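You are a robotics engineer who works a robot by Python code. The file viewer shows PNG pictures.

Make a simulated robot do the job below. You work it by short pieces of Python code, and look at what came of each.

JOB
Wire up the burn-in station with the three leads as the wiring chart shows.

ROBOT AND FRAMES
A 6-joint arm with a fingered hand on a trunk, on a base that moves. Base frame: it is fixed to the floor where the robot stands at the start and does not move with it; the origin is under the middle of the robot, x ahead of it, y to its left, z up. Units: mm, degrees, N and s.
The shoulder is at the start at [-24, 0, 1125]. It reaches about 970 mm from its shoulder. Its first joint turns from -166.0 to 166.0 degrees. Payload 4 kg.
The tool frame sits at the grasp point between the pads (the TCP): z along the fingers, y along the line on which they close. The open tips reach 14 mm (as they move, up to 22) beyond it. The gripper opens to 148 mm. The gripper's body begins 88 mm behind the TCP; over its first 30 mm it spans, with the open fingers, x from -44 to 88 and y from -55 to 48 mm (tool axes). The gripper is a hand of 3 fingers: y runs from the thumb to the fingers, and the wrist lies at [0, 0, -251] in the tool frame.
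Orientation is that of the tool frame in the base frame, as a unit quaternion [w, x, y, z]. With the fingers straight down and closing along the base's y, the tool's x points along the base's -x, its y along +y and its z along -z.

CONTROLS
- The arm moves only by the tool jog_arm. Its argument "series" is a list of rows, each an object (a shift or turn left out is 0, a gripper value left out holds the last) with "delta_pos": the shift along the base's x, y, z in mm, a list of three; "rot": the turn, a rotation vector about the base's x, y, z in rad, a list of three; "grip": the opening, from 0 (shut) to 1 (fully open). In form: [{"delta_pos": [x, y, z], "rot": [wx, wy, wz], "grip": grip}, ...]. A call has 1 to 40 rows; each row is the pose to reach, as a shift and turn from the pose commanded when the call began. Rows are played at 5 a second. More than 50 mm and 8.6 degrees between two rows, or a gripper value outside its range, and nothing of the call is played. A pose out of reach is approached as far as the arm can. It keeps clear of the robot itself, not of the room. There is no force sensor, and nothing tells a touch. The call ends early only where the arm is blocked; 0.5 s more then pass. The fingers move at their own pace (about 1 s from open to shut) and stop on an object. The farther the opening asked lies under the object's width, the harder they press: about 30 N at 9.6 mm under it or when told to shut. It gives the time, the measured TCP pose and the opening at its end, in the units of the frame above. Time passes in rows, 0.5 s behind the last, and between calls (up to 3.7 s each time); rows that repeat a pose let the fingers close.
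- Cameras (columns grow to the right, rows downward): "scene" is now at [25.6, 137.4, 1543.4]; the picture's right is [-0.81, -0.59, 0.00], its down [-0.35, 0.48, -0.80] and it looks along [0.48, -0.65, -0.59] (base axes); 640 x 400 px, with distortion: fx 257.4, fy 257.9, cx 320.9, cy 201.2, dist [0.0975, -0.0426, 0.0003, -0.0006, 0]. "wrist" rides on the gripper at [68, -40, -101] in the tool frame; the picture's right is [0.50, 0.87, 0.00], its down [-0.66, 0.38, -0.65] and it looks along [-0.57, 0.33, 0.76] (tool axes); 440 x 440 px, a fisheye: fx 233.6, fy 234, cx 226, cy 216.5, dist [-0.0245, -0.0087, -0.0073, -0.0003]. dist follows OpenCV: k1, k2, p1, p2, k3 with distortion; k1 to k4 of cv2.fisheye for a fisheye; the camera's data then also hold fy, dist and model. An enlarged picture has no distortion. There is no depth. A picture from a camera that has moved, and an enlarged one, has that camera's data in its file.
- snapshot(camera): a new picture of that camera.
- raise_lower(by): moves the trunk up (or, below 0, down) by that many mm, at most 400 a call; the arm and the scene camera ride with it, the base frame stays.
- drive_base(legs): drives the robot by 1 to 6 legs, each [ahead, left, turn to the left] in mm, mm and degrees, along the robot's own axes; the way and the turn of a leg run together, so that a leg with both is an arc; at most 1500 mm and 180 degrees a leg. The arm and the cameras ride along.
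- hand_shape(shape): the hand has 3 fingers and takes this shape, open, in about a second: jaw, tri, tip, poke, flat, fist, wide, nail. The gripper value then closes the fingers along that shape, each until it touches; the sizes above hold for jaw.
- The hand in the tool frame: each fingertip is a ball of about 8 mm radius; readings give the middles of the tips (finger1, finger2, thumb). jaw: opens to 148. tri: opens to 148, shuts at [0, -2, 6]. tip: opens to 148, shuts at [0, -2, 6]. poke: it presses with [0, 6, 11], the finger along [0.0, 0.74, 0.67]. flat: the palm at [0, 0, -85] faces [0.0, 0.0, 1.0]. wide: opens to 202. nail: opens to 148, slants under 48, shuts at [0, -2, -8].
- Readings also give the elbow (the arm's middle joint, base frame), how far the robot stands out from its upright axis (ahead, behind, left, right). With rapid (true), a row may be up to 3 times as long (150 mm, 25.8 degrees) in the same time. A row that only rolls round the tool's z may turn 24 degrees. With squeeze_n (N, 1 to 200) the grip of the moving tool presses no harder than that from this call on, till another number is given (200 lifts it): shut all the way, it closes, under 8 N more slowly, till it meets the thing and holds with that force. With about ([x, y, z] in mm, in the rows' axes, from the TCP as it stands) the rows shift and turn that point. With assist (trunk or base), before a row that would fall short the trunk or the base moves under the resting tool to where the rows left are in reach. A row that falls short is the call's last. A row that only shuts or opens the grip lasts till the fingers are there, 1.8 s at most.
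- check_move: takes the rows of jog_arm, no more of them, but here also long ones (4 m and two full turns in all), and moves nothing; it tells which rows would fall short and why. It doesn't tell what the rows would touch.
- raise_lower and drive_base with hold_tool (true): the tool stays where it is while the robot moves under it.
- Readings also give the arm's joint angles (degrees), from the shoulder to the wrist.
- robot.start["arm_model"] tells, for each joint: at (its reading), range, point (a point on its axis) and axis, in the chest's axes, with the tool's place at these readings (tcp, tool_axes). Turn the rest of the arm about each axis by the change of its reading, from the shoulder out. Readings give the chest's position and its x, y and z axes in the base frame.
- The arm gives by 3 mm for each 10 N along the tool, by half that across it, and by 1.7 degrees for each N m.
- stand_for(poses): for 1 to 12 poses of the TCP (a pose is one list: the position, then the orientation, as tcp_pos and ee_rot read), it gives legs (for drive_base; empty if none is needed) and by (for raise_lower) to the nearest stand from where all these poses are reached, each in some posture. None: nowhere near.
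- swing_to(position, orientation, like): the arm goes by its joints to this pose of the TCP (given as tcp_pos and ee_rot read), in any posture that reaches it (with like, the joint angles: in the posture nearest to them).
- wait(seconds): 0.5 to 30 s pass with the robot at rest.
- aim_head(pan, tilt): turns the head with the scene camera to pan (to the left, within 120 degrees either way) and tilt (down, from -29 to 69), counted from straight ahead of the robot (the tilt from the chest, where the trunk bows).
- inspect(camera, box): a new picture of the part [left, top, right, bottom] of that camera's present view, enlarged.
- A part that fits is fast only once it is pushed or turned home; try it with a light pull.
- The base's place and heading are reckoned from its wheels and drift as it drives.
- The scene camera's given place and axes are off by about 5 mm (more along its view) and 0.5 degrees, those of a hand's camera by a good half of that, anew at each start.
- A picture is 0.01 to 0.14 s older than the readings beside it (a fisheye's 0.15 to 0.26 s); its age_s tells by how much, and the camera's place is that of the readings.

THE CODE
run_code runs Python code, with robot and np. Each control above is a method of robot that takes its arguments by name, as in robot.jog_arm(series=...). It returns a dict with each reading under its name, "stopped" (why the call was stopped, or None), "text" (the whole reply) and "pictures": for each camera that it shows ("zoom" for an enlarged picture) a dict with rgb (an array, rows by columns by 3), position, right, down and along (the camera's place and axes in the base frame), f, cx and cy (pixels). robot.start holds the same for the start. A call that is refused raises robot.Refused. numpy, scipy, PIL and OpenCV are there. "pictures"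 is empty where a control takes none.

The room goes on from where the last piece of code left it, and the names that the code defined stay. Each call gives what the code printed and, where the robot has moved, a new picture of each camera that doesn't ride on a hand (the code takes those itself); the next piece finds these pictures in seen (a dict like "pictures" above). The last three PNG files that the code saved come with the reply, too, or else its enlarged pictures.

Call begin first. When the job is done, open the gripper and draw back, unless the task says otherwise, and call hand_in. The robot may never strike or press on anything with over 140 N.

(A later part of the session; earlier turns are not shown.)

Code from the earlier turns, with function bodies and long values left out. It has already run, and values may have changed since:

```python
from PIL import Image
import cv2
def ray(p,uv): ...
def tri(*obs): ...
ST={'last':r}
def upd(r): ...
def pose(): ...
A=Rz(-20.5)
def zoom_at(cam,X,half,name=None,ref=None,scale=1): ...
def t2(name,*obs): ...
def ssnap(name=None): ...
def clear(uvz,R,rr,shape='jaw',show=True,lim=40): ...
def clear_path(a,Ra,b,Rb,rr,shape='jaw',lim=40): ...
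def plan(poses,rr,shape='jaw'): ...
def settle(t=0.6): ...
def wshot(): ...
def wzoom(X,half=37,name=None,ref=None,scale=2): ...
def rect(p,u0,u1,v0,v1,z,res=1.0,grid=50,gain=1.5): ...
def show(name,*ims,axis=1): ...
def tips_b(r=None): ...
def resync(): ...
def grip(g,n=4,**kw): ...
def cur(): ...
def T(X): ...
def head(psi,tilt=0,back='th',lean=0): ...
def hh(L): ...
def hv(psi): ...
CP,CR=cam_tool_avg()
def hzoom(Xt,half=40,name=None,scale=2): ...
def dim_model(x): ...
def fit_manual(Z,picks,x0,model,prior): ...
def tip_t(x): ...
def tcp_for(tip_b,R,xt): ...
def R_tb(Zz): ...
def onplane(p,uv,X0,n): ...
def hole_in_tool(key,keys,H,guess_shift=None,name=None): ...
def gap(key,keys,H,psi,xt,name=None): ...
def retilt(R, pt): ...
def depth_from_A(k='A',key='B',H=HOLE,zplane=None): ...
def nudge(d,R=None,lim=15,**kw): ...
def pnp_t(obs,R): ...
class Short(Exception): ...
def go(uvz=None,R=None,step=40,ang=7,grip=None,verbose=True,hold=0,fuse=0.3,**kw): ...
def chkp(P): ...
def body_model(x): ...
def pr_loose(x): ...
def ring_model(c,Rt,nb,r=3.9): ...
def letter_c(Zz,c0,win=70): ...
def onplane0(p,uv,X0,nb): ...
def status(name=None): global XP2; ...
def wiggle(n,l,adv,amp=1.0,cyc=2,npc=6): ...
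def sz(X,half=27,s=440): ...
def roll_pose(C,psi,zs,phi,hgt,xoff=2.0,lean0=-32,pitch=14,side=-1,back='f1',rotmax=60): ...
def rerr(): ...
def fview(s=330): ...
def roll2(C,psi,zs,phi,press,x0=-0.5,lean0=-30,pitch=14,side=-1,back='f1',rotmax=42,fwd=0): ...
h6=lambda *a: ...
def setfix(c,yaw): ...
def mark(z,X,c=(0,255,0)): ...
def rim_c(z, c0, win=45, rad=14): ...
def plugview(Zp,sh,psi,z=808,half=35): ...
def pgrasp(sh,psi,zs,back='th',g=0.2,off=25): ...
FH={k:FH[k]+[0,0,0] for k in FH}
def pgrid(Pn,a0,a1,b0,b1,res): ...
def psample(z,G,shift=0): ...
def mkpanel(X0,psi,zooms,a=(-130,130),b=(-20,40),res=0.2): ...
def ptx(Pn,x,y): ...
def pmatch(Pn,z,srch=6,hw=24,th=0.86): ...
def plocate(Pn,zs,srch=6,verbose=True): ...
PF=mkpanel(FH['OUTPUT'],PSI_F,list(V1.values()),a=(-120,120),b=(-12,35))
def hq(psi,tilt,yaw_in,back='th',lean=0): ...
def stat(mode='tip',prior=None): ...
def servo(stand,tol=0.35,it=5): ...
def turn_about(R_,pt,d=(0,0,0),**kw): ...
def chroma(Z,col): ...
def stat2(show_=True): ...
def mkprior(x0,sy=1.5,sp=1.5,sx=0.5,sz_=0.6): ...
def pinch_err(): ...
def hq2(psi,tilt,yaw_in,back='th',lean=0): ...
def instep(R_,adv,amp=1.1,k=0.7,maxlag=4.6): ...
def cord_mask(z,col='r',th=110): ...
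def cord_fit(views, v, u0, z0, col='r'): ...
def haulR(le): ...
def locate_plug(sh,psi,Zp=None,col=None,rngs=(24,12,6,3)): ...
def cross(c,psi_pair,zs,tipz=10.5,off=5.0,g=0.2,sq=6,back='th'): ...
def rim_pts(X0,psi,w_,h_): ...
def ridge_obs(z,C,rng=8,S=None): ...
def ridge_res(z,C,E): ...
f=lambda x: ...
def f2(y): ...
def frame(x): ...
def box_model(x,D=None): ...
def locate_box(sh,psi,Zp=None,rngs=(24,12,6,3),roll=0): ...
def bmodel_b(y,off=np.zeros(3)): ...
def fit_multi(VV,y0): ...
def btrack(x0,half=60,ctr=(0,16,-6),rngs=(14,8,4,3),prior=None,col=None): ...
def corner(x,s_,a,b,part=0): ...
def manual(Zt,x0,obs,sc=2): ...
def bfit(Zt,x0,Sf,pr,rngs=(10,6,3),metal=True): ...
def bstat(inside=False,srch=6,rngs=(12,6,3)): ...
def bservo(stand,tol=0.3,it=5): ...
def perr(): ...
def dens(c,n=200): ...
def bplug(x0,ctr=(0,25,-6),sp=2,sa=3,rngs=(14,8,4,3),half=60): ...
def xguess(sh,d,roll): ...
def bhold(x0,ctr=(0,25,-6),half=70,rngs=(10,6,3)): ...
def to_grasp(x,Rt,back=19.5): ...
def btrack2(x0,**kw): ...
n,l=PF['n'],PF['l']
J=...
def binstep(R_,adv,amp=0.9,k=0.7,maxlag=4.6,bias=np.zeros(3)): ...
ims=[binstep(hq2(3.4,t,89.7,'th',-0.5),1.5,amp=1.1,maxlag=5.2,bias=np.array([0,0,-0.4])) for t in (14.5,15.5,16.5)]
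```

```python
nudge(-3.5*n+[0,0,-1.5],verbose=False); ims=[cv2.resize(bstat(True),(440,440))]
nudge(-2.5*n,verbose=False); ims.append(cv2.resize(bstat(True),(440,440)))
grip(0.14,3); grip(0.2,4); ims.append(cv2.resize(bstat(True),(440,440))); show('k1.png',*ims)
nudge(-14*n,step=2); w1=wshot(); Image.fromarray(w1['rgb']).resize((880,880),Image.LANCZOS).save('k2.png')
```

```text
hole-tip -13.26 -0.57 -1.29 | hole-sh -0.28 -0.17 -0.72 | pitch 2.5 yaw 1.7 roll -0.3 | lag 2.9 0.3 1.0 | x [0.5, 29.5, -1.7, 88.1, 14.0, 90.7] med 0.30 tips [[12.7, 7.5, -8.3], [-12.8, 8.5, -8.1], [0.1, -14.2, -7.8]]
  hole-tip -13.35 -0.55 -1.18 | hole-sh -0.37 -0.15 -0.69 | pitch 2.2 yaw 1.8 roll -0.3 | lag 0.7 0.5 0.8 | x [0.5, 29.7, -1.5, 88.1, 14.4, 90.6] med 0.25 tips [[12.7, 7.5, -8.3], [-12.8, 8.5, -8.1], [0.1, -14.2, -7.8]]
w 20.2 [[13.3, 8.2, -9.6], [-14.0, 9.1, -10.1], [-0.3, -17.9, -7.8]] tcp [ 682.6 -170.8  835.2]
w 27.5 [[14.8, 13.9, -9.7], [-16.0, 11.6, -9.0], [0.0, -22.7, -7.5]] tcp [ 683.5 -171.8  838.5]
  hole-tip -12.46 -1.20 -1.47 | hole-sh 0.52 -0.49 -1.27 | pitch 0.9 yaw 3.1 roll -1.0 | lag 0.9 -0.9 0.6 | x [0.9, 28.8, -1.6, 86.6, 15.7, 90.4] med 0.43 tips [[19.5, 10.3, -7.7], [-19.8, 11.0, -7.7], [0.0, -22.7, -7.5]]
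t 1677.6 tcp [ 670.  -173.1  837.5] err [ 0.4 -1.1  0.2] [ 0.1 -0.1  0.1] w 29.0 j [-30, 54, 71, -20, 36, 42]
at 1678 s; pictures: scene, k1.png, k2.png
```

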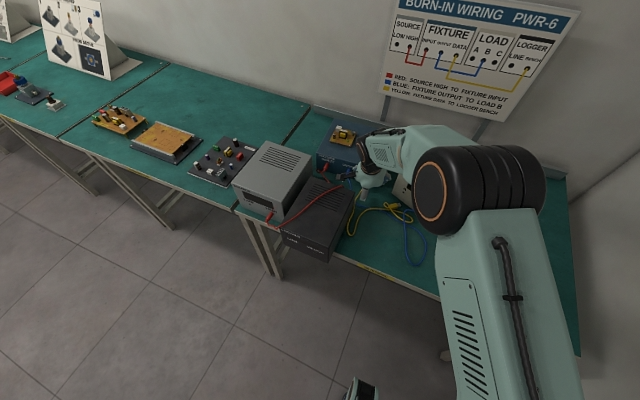

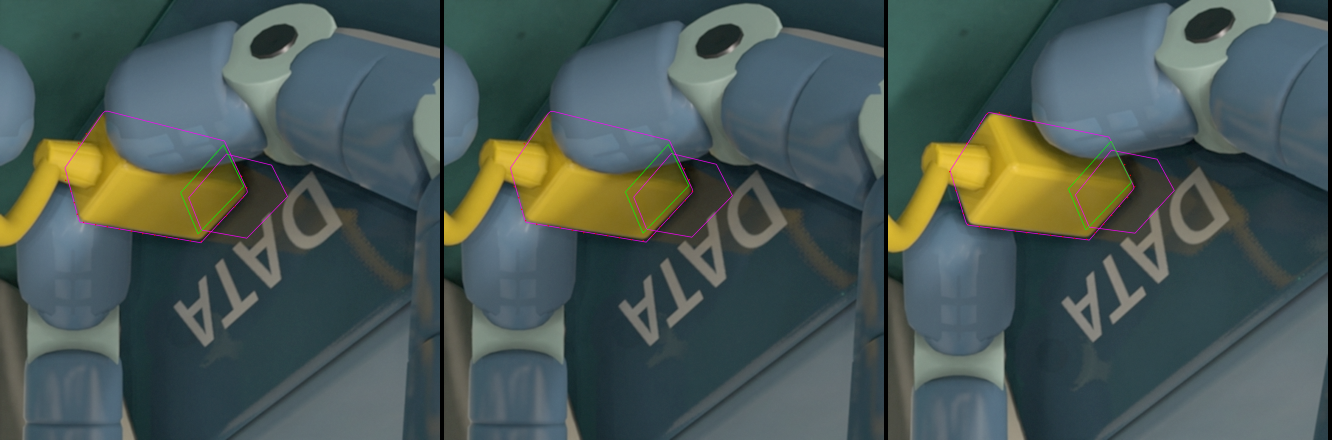

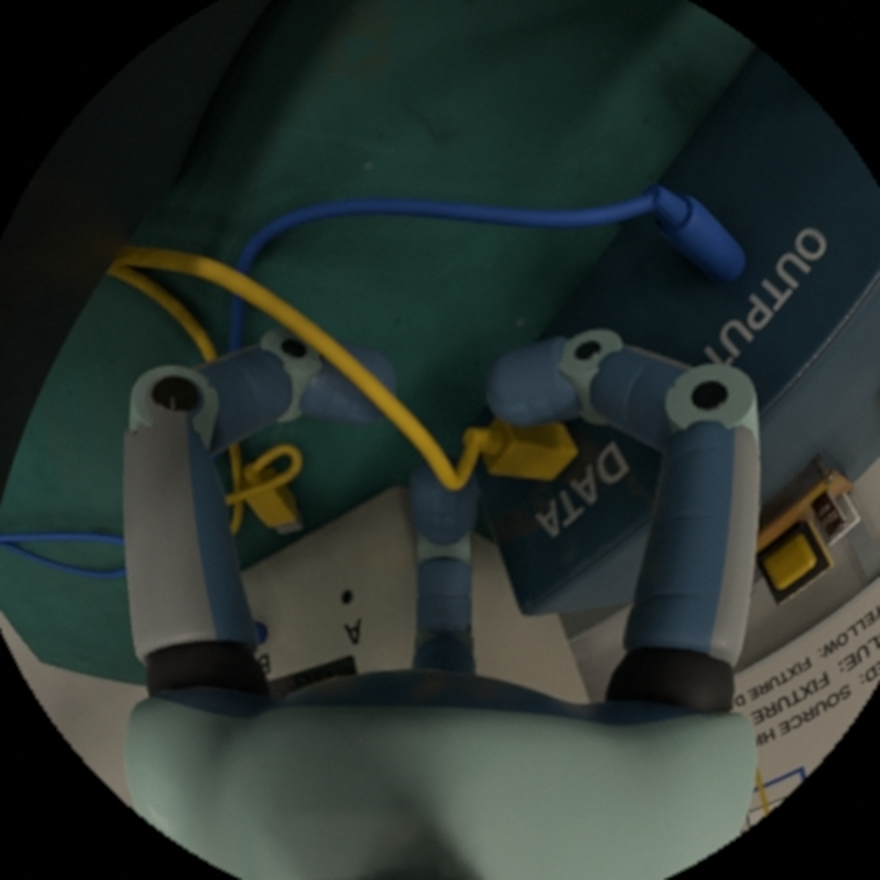

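```python
nudge(-6*n-2*l,step=2,verbose=False); nudge(-7*l,step=2,verbose=False); go(cur()+[-3,0,18],step=3,fuse=0); w1=wshot(); go(cur()+[-3,0,30],hq2(3.4,8,90,'th',0),step=5,ang=2,fuse=0); w2=wshot(); show('k1.png',w1['rgb'],w2['rgb'])
s=ssnap(); z=zoom_at('scene',(600,-220,810),70,None,s); Image.fromarray(z['rgb']).save('k2.png')
```

```text
t 1682.1 tcp [ 660.9 -180.7  854.8] err [-0.3  0.6 -0.5] [ 0.1 -0.1  0.1] w 29.0 j [-30, 50, 75, -20, 35, 42]
t 1684.5 tcp [ 658.9 -182.   885.8] err [ 0.7 -0.7  0.5] [-0.1  0.1  0. ] w 29.0 j [-29, 51, 65, -9, 50, 30]
at 1685 s; pictures: scene, k1.png, k2.png
```

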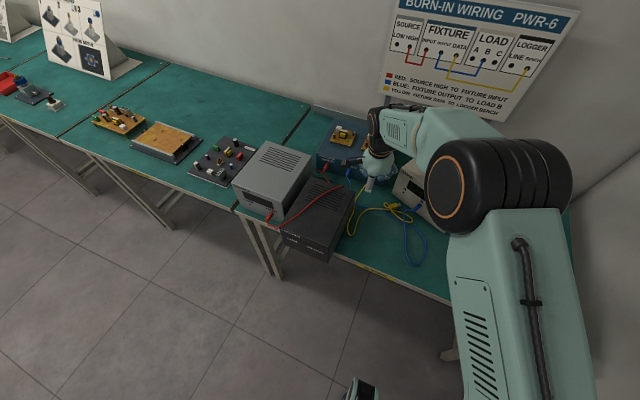

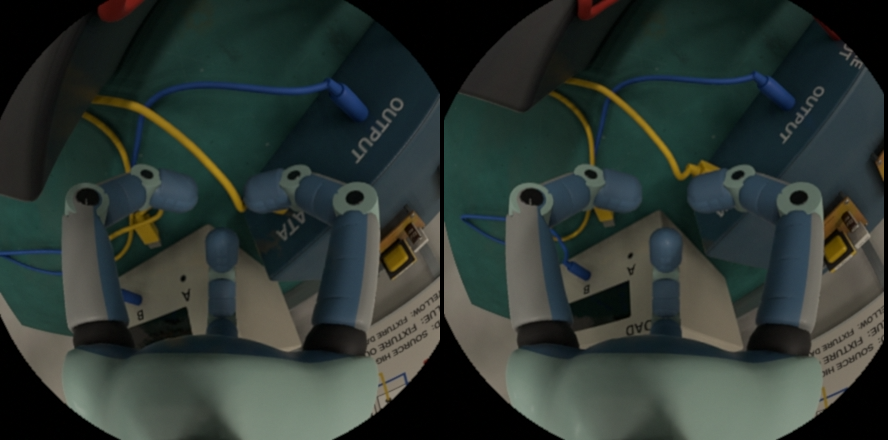

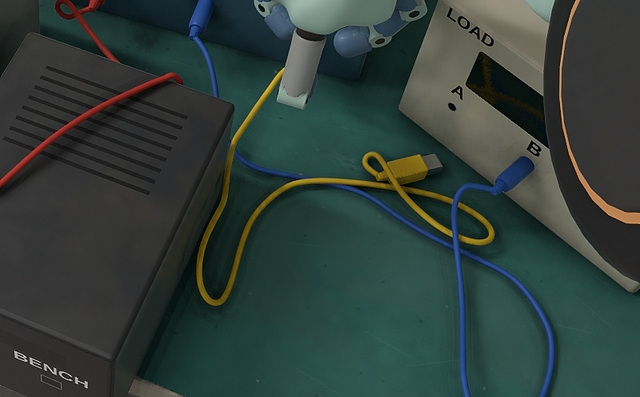

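```python
Rv=head(3.4); go((660,-182,940),Rv,step=15,ang=3,verbose=False); ims=[]
for k in ('DATA','OUTPUT','INPUT'):
    Hh=FH[k]+PF['shift']; camp=Hh-3*n+35*l+[0,0,205]; a=camp-(A.T@Rv)@CP; o=clear(a-PF['shift'],Rv,22,'nail'); 
    assert min(v[0] for v in o.values())>5
    go(a,Rv,step=15,hold=1,verbose=False); w=wshot(); z=wzoom(Hh-10*n,36,None,w); ims.append(rect(z,Hh[0]-32,Hh[0]+12,Hh[1]-22,Hh[1]+22,852,0.1,0,gain=1.8))
show('k1.png',*ims)
```

```text
{'load': (39.4, 'f2.1')}
SHORT/STOPPED None [ 711.3 -195.5  942.9]
  !! out of reach, approached as far as the arm can: row 5 (row 5: the arm is stretched; short by 13.0 mm and 0.0 degrees)
Traceback (most recent call last):
  File "code267", line 5, in <module>
    go(a,Rv,step=15,hold=1,verbose=False); w=wshot(); z=wzoom(Hh-10*n,36,None,w); ims.append(rect(z,Hh[0]-32,Hh[0]+12,Hh[1]-22,Hh[1]+22,852,0.1,0,gain=1.8))
    ~~^^^^^^^^^^^^^^^^^^^^^^^^^^^^^^^^^^^
  File "code60", line 15, in go
    resync(); print('SHORT/STOPPED',r['stopped'],T(pm)); extra(r); raise Short()
                                                                   ^^^^^^^^^^^^^
Short
at 1688 s; pictures: scene
```

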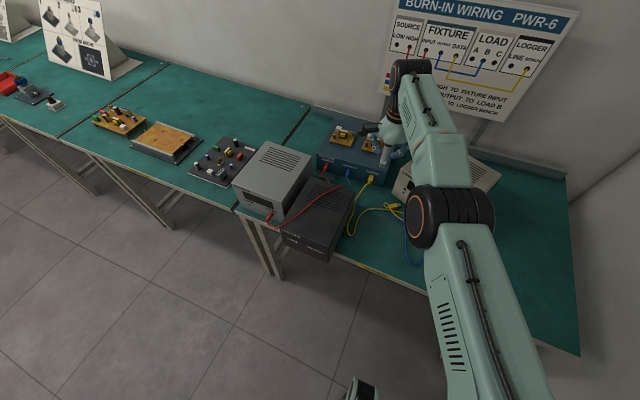

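```python
go((660,-185,950),Rv,step=15,verbose=False); Rv=head(-100); go((630,-175,950),Rv,step=15,ang=8); ims=[]; ZF={}
for k in ('DATA','OUTPUT'):
    Hh=FH[k]+PF['shift']; camp=Hh-4*n+0*l+[0,0,200]; a=camp-(A.T@Rv)@CP; o=clear(a-PF['shift'],Rv,22,'nail'); 
    assert min(v[0] for v in o.values())>5
    go(a,Rv,step=15,hold=1); w=wshot(); z=wzoom(Hh-10*n,36,None,w); ZF[k]=z; ims.append(rect(z,Hh[0]-40,Hh[0]+14,Hh[1]-27,Hh[1]+27,852,0.1,0,gain=1.8))
show('k1.png',*ims); Image.fromarray(w['rgb']).save('k2.png')
```

```text
t 1692.1 tcp [ 629.2 -174.7  950.9] err [-0.8  0.3  0.9] [-0.   0.2  0.2] w 29.0 j [-29, 48, 60, -4, 66, 131]
{}
t 1693.0 tcp [ 627.6 -194.5  938.9] err [-0.6  0.8 -1.6] [-0.   0.2  0.2] w 29.0 j [-28, 47, 64, -4, 63, 130]
{'logger': (37.5, 'f2.1')}
t 1695.4 tcp [ 622.3 -115.5  940. ] err [-1.1 -0.4 -0.5] [-0.   0.2  0.1] w 29.0 j [-34, 54, 49, -4, 70, 136]
at 1696 s; pictures: scene, k1.png, k2.png
```

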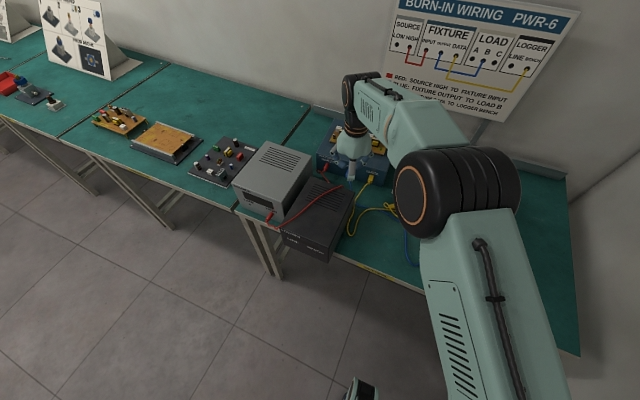

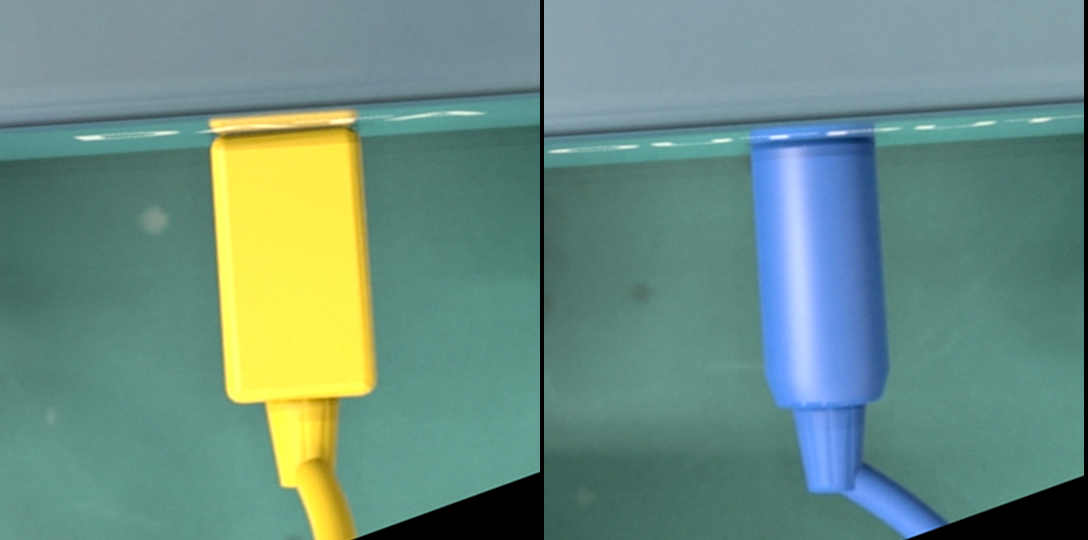

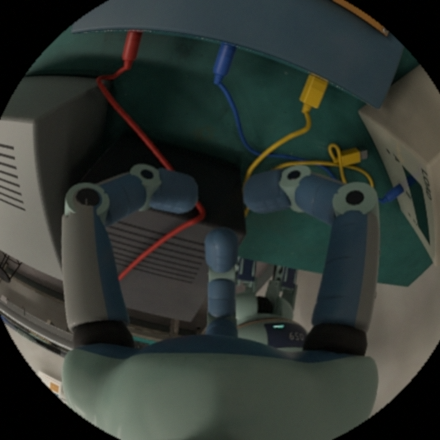

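```python
Rv=head(-100); a=np.array([540,-300,925.]); plan([((560,-240,950),Rv),(a,Rv)],22,'nail'); go((560,-240,950),Rv,step=20,verbose=False); go(a,Rv,step=15,hold=1)
w=wshot(); z=wzoom((600,-295,808),75,None,w); ZY=z; Image.fromarray(rect(w,420,720,-450,-130,804,0.35,20)).save('k1.png'); Image.fromarray(rect(z,545,655,-360,-240,808,0.14,10)).save('k2.png')
```

```text
[ 560. -240.  950.] [-27.2  33.5   0.   88.2  -4.5  51.6 130. ] True
   clear {'logger': (35.6, 'f2.2')}
[ 540. -300.  925.] [-22.1  30.1   0.   99.3  -4.2  43.6 125.2] True
   clear {}
t 1699.5 tcp [ 539.7 -300.7  925. ] err [-0.3 -0.7  0. ] [ 0.  -0.1 -0.2] w 29.0 j [-22, 30, 100, -4, 43, 126]
at 1700 s; pictures: scene, k1.png, k2.png
```

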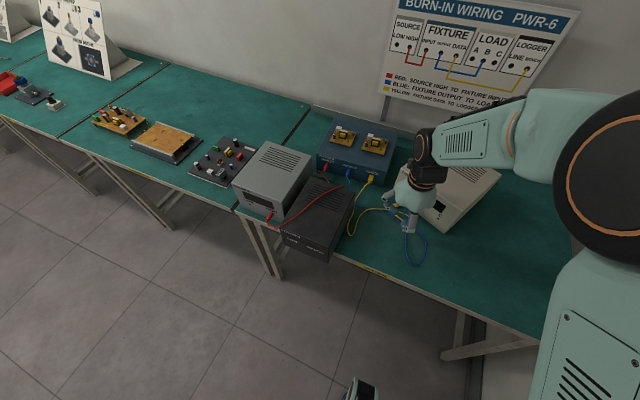

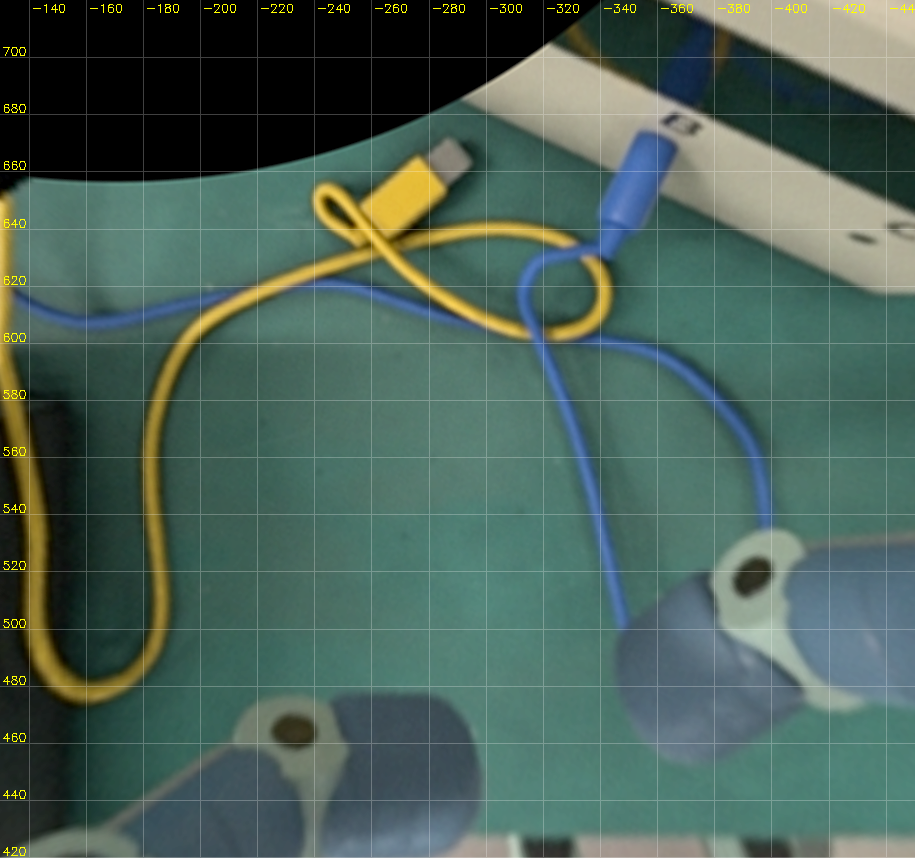

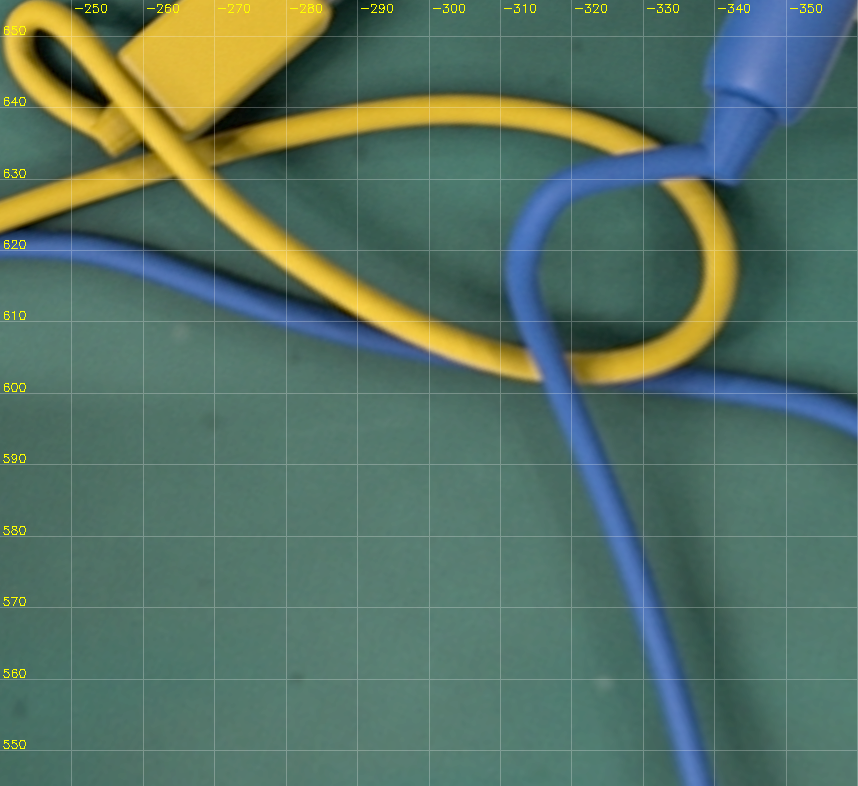

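```python
C0=np.array([640,-265,812.]); VY=[]
for psi_,a in ((-100,(590,-262,885)),(-40,(610,-262,890)),(40,(600,-250,890))):
    Rv=head(psi_); p_,R0_=pose(); clear_path(T(p_)-[5,0,0],R0_,np.array(a)-[5,0,0],Rv,22,'nail'); go(a,Rv,step=15,ang=8,hold=1,verbose=False); w=wshot(); VY.append(wzoom(C0,55,None,w))
show('k1.png',*[mark(z,[C0]) for z in VY])
```

```text
clear {'load': (34.3, 'f1.0')}
   clear {'load': (25.5, 'f1.0')}
   clear {'load': (26.5, 'f2.0')}
at 1708 s; pictures: scene, k1.png
```

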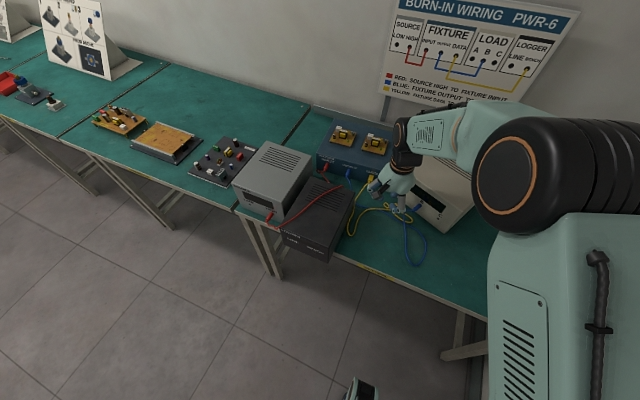

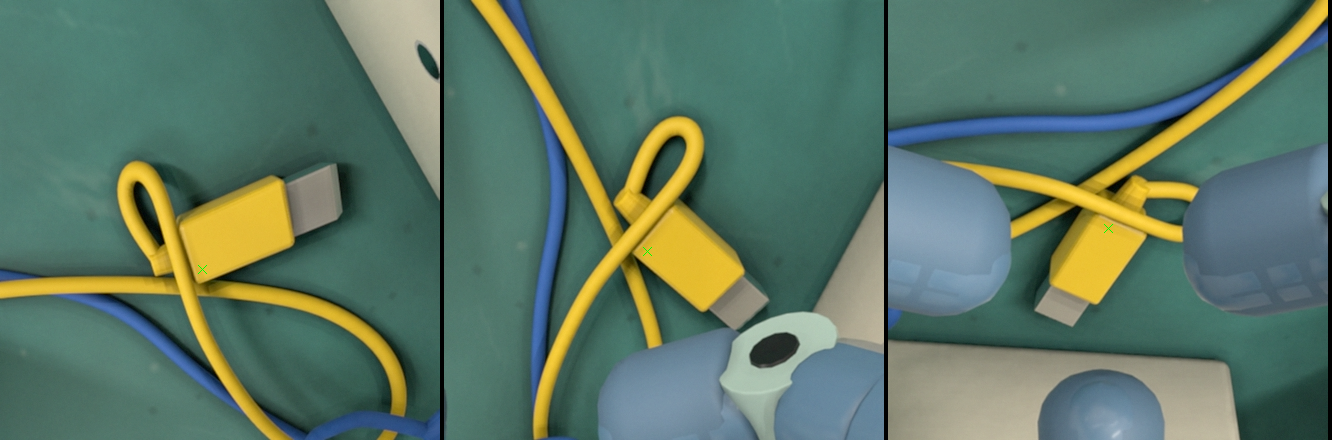

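```python
def recon(ZA,cA,ZB,cB,N=160):
    a_,b_=dens(np.array(cA,float),N),dens(np.array(cB,float),N); ra,rb=ray(ZA,a_),ray(ZB,b_); oa,ob=np.array(ZA['position']),np.array(ZB['position'])
    nn=np.cross(ra[:,None],rb[None]); D=np.abs((nn@(ob-oa))/np.linalg.norm(nn,axis=2)); C=D**2
    for i in range(N):
        for j in range(N):
            if i or j: C[i,j]+=min(C[i-1,j]+.1 if i else 1e9,C[i,j-1]+.1 if j else 1e9,C[i-1,j-1] if i and j else 1e9)
    e=[(C[N-1,j],N-1,j) for j in range(N*2//3,N)]+[(C[i,N-1],i,N-1) for i in range(N*2//3,N)]; _,i,j=min(e); path=[]
    while i or j:
        path.append((i,j)); _,i,j=min([(C[i-1,j-1] if i and j else 1e9,i-1,j-1),(C[i-1,j]+.1 if i else 1e9,i-1,j),(C[i,j-1]+.1 if j else 1e9,i,j-1)])
    return np.array([T(tri((ZA,a_[i]),(ZB,b_[j]))[0]) for i,j in path[::-1]]),np.array([D[p] for p in path[::-1]])
c0=[(158,258),(138,230),(126,195),(137,170),(155,185),(168,222),(180,265),(192,310),(215,365),(245,410),(275,437)]
c1=np.array([(633,195),(645,160),(662,135),(680,125),(694,140),(685,178),(655,212),(620,250),(580,295),(555,350),(540,420)])-[444,0]
CY,er=recon(VY[0],c0,VY[1],c1)
for k in range(0,len(CY),10): print(CY[k],er[k].round(1))
for nm,a,b,c in (('front L',(278,179),(744-444,270),(1050-888,270)),('front R',(293,238),(708-444,307),(1098-888,302)),('tail',(155,268),(622-444,198),(1141-888,180))):
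    t2(nm,(VY[0],a),(VY[1],b))
show('k1.png',*[mark(z,CY[::10]) for z in VY])
```

```text
[ 638.1 -253.1  806.1] 0.5
[ 640.8 -248.   805.1] 0.1
[ 644.5 -243.9  802.1] 0.1
[ 649.  -241.6  799.5] 0.2
[ 652.9 -242.3  801.4] 0.2
[ 652.5 -246.4  806.2] 0.1
[ 649.4 -250.2  811. ] 0.1
[ 645.3 -253.9  810.8] 0.1
[ 640.9 -257.5  811.3] 0.0
[ 636.3 -261.2  811.7] 0.2
[ 631.4 -265.2  812.4] 0.2
[ 626.5 -269.9  811.5] 0.2
[ 621.3 -275.4  810.4] 0.1
[ 617.4 -280.5  813.4] 0.1
[ 613.3 -286.8  814.2] 0.1
[ 610.5 -292.7  817.6] 0.0
[ 607.6 -300.5  817.3] 0.3
front L [ 663.7 -274.5  812.2] [0.0, 0.0]
front R [ 654.2 -284.   811.3] [0.3, 0.3]
tail [ 635.2 -253.7  805.4] [0.4, 0.4]
at 1708 s; pictures: k1.png
```

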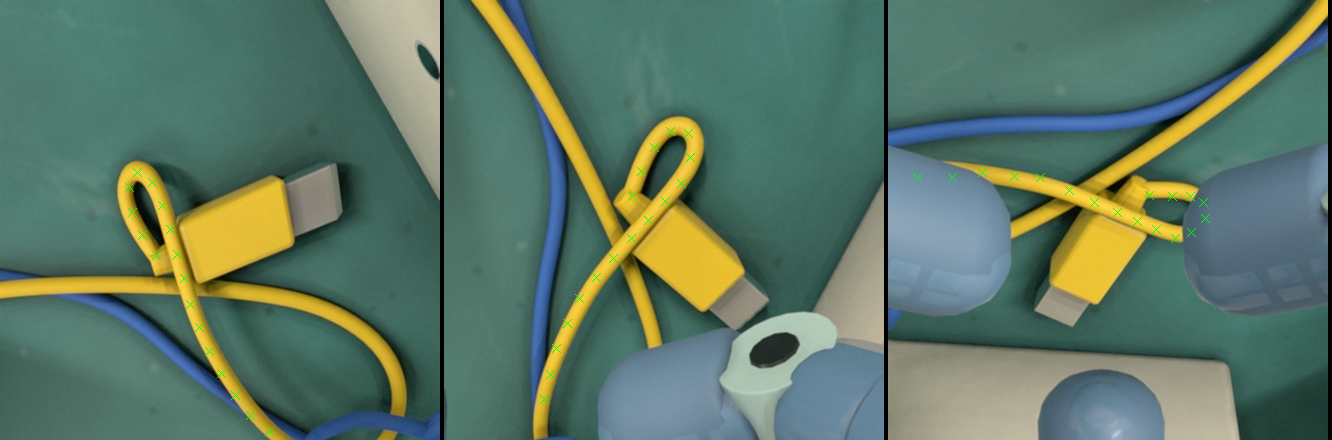

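```python
go((590,-255,900),head(135),step=15,ang=8,verbose=False); r=upd(robot.hand_shape(shape='jaw')); resync(); grip(0.17,5,squeeze_n=8)
cP=np.array([624.,-272.5]); Rc=head(135); pc_=cP+3.4*hv(135)[:2]; clear(np.r_[pc_,820.5]-[5,0,0],Rc,20,'jaw')
go(np.r_[pc_,870],Rc,step=12,hold=1); go(np.r_[pc_,842],Rc,step=6,hold=1); settle(); Z0=hzoom([0,0,20],60)
Image.fromarray(mark(Z0,CY[::10]+[0,0,1.5])).resize((880,880),Image.LANCZOS).save('k1.png'); print(tips_b())
```

```text
w 24.1 [[17.2, 9.6, 6.3], [-17.4, 9.5, 6.5], [0.0, -19.9, 5.7]] tcp [ 588.  -255.1  900.2]
{'load': (12.9, 'th.0'), 'table': (3.7, 'f1.2')}
t 1716.6 tcp [ 622.8 -270.9  868.7] err [ 1.2 -0.8 -1.3] [-0.4 -0.1  0.1] w 24.1 j [-22, 46, 77, -4, 49, -111]
t 1717.9 tcp [ 623.1 -269.7  842.6] err [1.6 0.4 0.6] [-0.4 -0.2  0.1] w 24.1 j [-22, 49, 77, -4, 47, -111]
[[ 604.2 -275.1  836.7]
 [ 628.6 -250.6  836.4]
 [ 637.3 -283.6  837.4]]
at 1719 s; pictures: scene, k1.png
```

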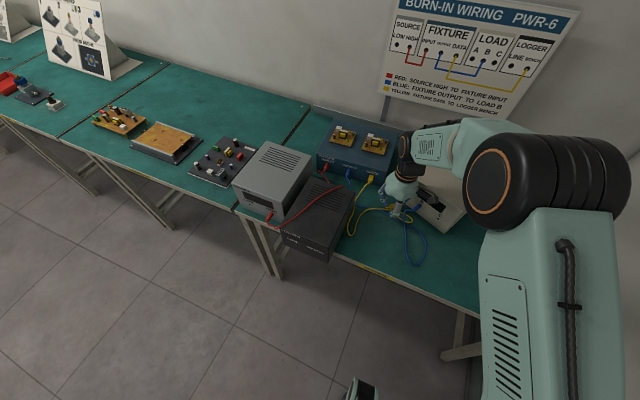

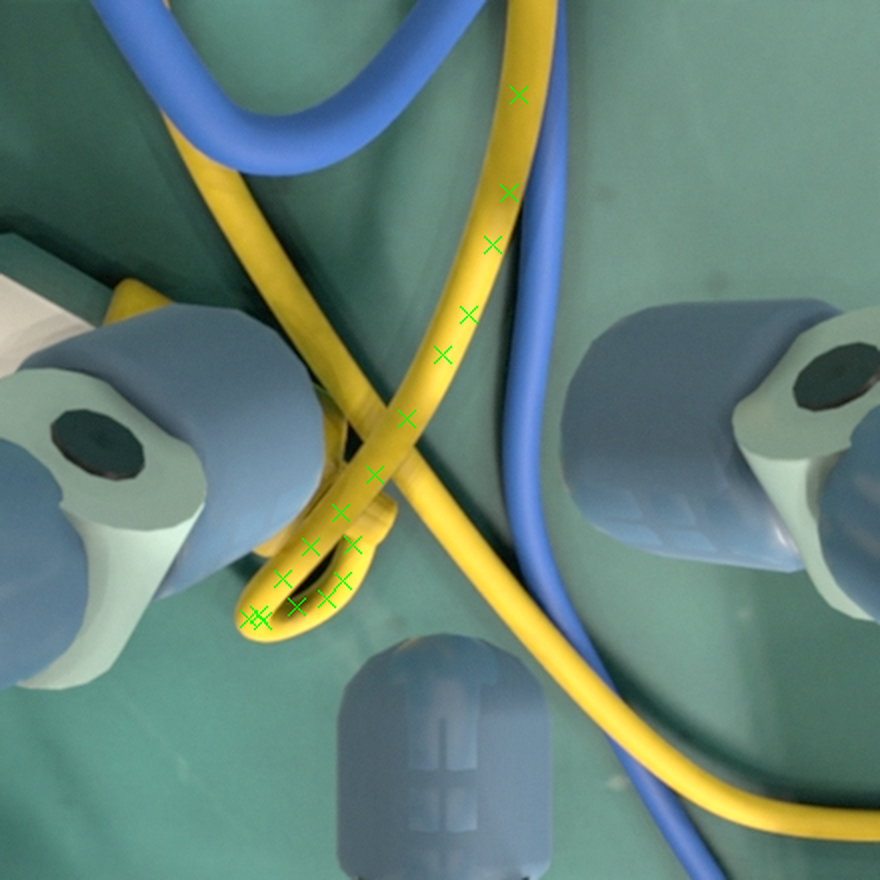

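```python
pc_=np.array([622.5,-274.2])+3.4*hv(135)[:2]-np.array([1.0,0.2])
go(np.r_[pc_,828],Rc,step=4,hold=1,fuse=0); go(np.r_[pc_,820],Rc,step=3,hold=1,fuse=0); settle(); Z0=hzoom([0,0,6],60); print(tips_b())
grip(0,6,squeeze_n=8); settle(); Z1=hzoom([0,0,6],60); show('k1.png',Z0['rgb'],Z1['rgb'])
```

```text
t 1719.8 tcp [ 620.4 -272.6  827.8] err [ 1.3 -0.6 -0.2] [0.1 0.2 0.2] w 24.1 j [-21, 50, 78, -4, 45, -111]
t 1720.6 tcp [ 620.  -271.9  819.2] err [ 0.9  0.1 -0.8] [0.1 0.2 0.2] w 24.1 j [-21, 51, 78, -4, 44, -111]
[[ 601.  -277.4  813.1]
 [ 625.4 -252.9  812.8]
 [ 634.  -285.9  813.5]]
w 0.0 [[8.9, 3.7, 8.5], [-8.5, 5.3, 7.7], [0.2, -8.2, 7.7]] tcp [ 619.8 -272.   819.4]
at 1724 s; pictures: scene, k1.png
```

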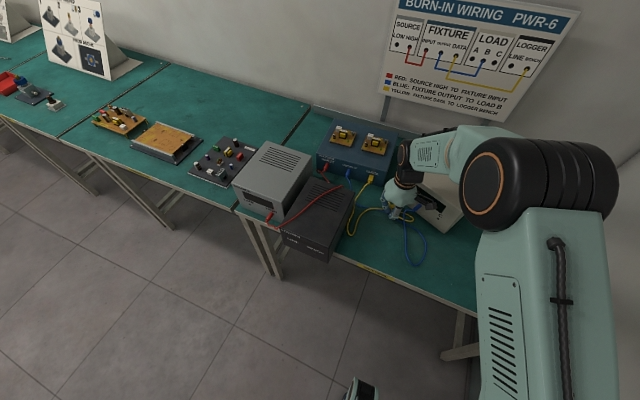

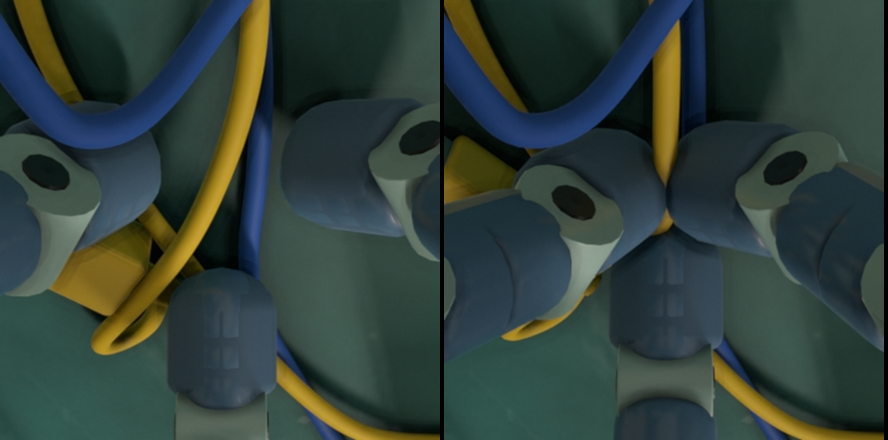

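```python
nudge([-1,1,12],step=2,verbose=False); settle(); Z0=hzoom([0,0,12],80); s=ssnap(); z=zoom_at('scene',(625,-270,815),35,None,s)
show('k1.png',Z0['rgb'],z['rgb']); print(ST['last']['fingertips'])
```

```text
[[8.4, 3.8, 7.1], [-8.5, 5.3, 7.7], [0.2, -8.2, 7.7]]
at 1726 s; pictures: scene, k1.png
```

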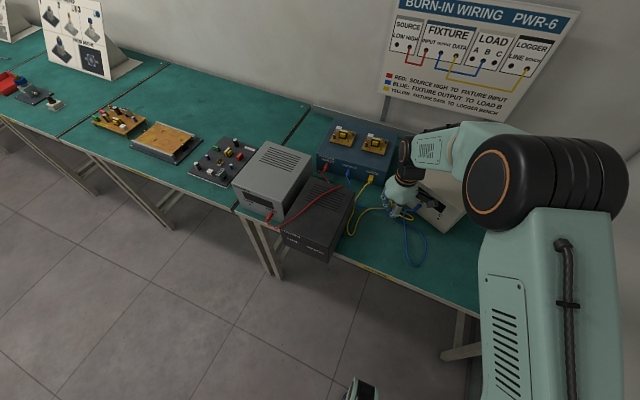

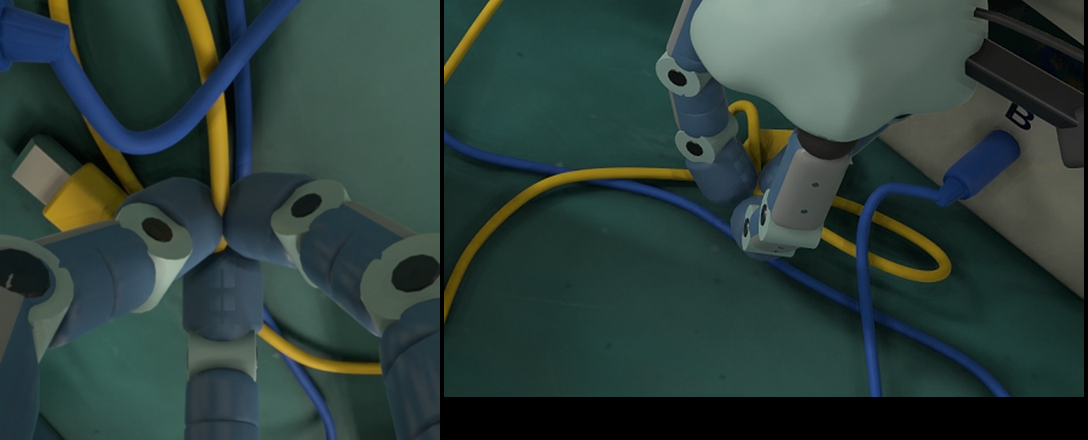

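```python
go((612,-262,852),Rc,step=3,fuse=0,verbose=False); settle(); Z0=hzoom([0,0,22],90)
go((595,-250,880),Rc,step=4,hold=1); settle(); Z1=hzoom([0,0,30],90); s=ssnap(); z=zoom_at('scene',(600,-260,840),45,None,s)
show('k1.png',Z0['rgb'],Z1['rgb']); Image.fromarray(z['rgb']).resize((960,600),Image.LANCZOS).save('k2.png'); print(ST['last']['fingertips'])
```

```text
t 1730.9 tcp [ 594.1 -249.4  878.3] err [-0.9  0.6 -1.7] [0.1 0.2 0.1] w 0.0 j [-24, 43, 82, -4, 48, -108]
[[8.4, 3.8, 7.1], [-8.5, 5.3, 7.7], [0.2, -8.2, 7.7]]
at 1733 s; pictures: scene, k1.png, k2.png
```

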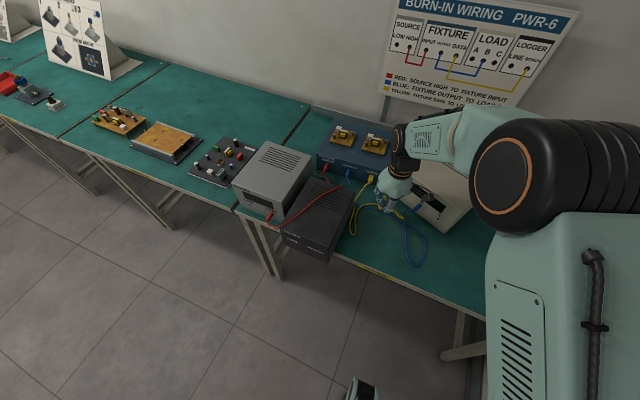

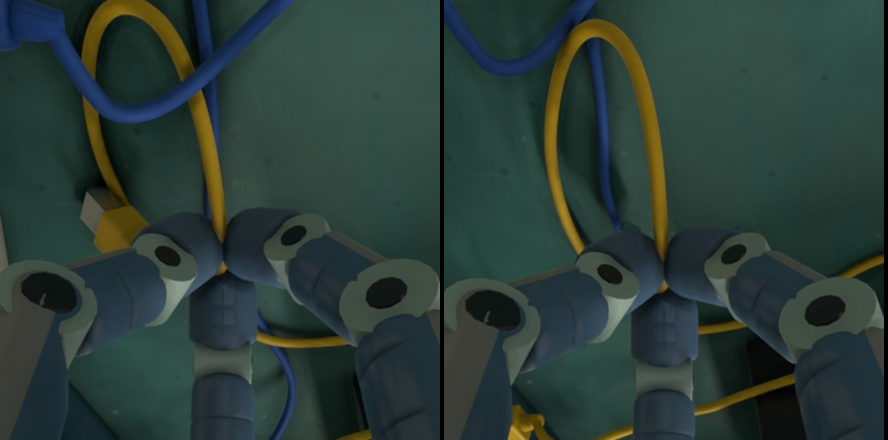

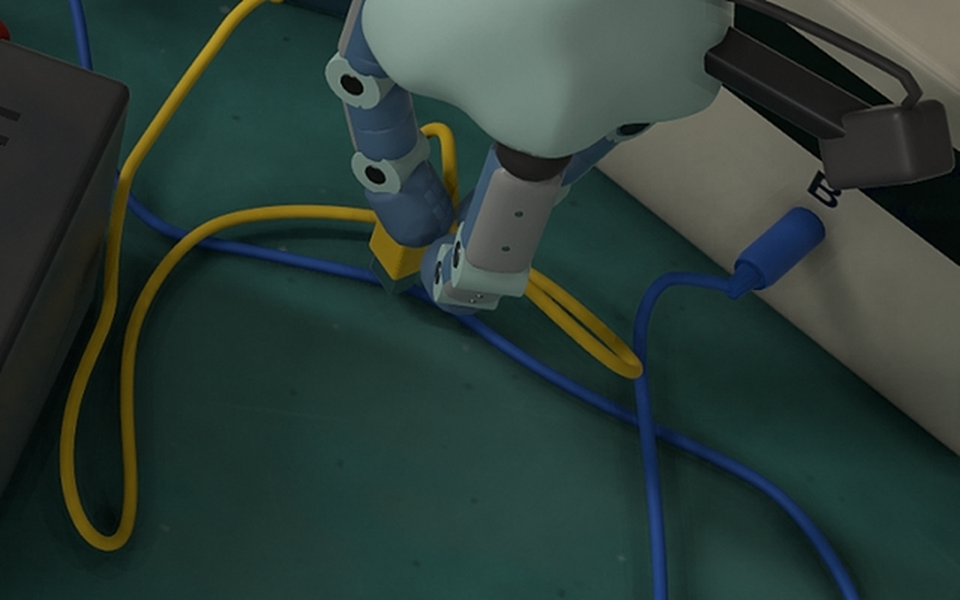

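```python
go((560,-255,895),head(150),step=6,ang=4,verbose=False); go((490,-265,895),head(185),step=6,ang=4,hold=1); settle(1.5)
Z1=hzoom([0,0,35],90); s=ssnap(); z=zoom_at('scene',(510,-255,840),50,None,s)
Image.fromarray(Z1['rgb']).resize((880,880),Image.LANCZOS).save('k1.png'); Image.fromarray(z['rgb']).resize((960,600),Image.LANCZOS).save('k2.png'); print(ST['last']['fingertips'])
```

```text
t 1737.4 tcp [ 490.5 -264.7  895.2] err [0.5 0.3 0.2] [-0.1 -0.1  0.2] w 0.0 j [-28, 30, 106, -6, 37, -152]
[[8.4, 3.8, 7.1], [-8.7, 5.3, 7.7], [0.2, -8.2, 7.7]]
at 1739 s; pictures: scene, k1.png, k2.png
```

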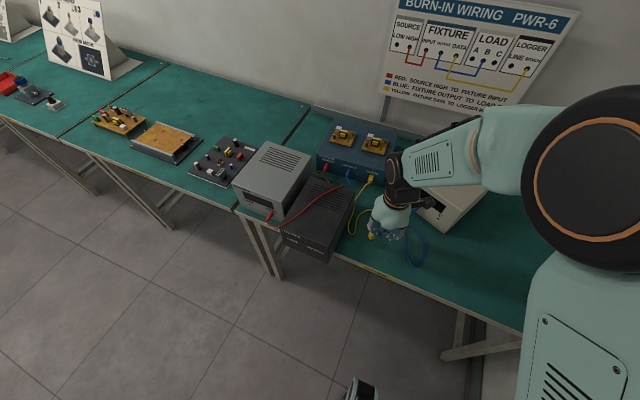

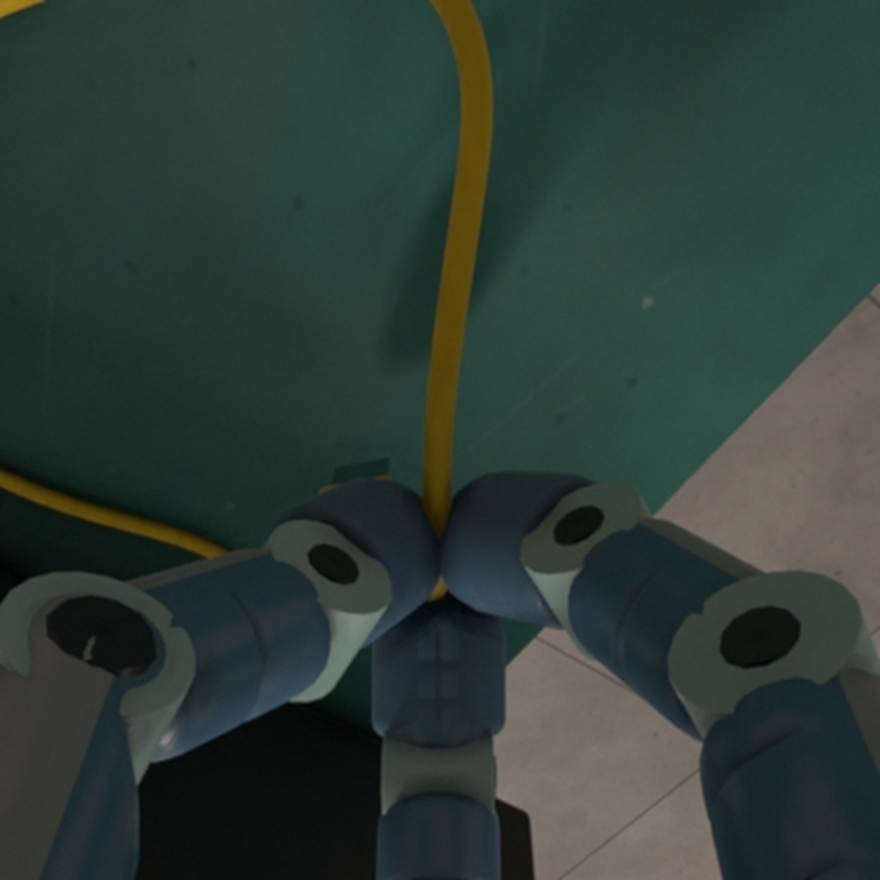

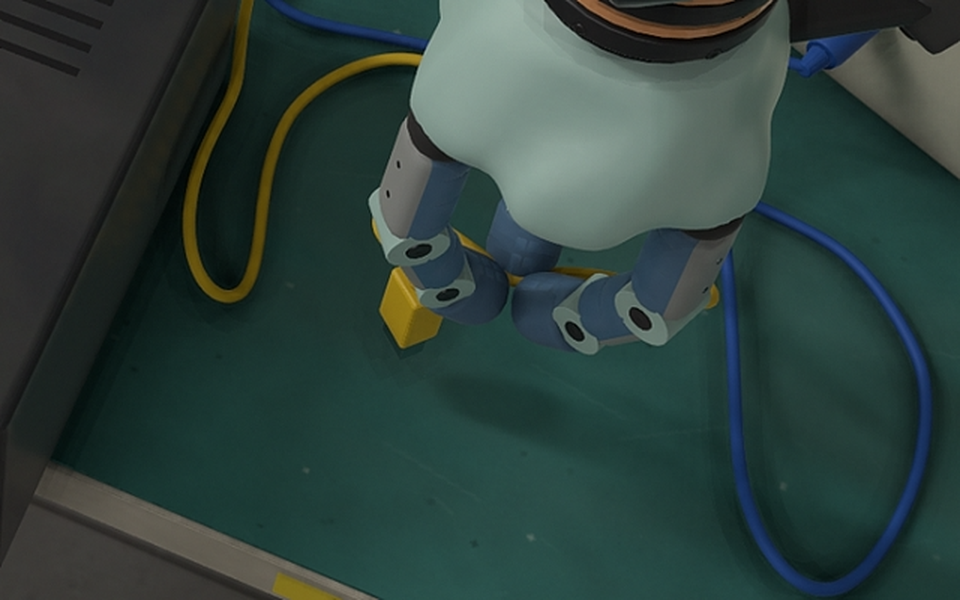

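```python
Rl=head(185); go((520,-275,872),Rl,step=4,hold=1,verbose=False); ims=[]
def sv(c=(510,-260,815),h_=35):
    s=ssnap(); return zoom_at('scene',c,h_,None,s)['rgb']
settle(); ims.append(sv())
for a in ((512,-275,860),(498,-275,850)): go(a,Rl,step=2.5,verbose=False)
settle(); ims.append(sv()); show('k1.png',*ims); Image.fromarray(hzoom([0,-10,25],90)['rgb']).resize((660,660)).save('k2.png')
```

```text
at 1746 s; pictures: scene, k1.png, k2.png
```

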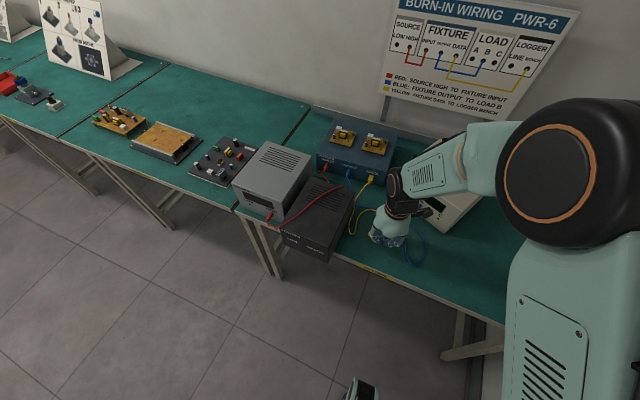

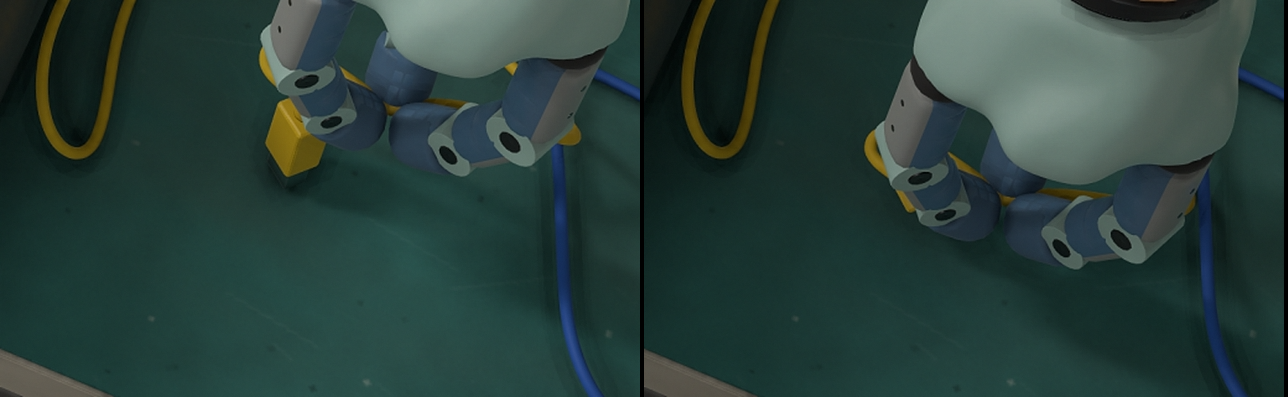

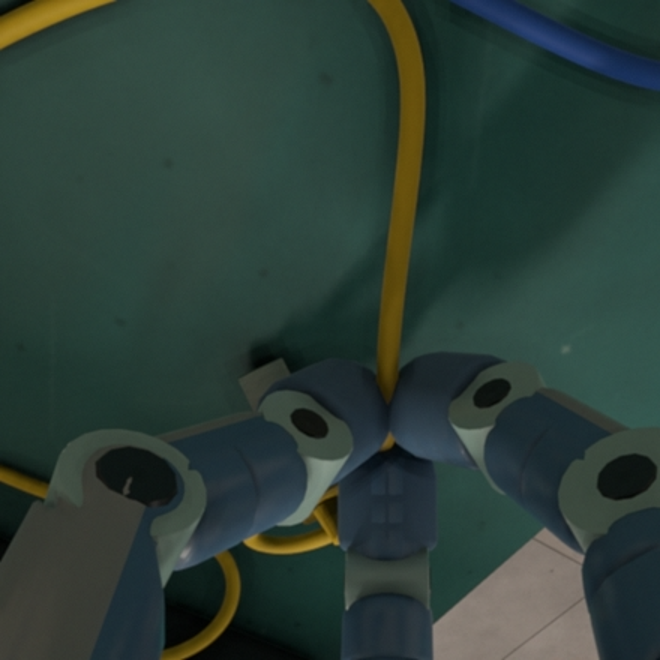

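```python
for a in ((486,-275,838),(477,-275,828),(472,-275,821)): go(a,Rl,step=2.5,verbose=False)
settle(); Z0=hzoom([0,-10,12],90); grip(0.1,3); grip(0.18,3); go((472,-275,850),Rl,step=4,verbose=False); go((480,-270,890),head(150),step=10,ang=7,hold=1,verbose=False)
w=wshot(); z=wzoom((495,-258,808),70,None,w); show('k1.png',Z0['rgb'],w['rgb'],z['rgb']); Image.fromarray(rect(z,435,555,-320,-200,808,0.14,10)).save('k2.png')
```

```text
w 14.8 [[14.8, 7.8, 4.8], [-14.8, 7.7, 6.0], [-0.2, -16.7, 6.6]] tcp [ 471.2 -275.4  822.8]
w 26.4 [[18.5, 10.8, 5.2], [-18.5, 11.5, 6.3], [-0.2, -21.3, 6.0]] tcp [ 471.2 -275.4  822.8]
at 1757 s; pictures: scene, k1.png, k2.png
```

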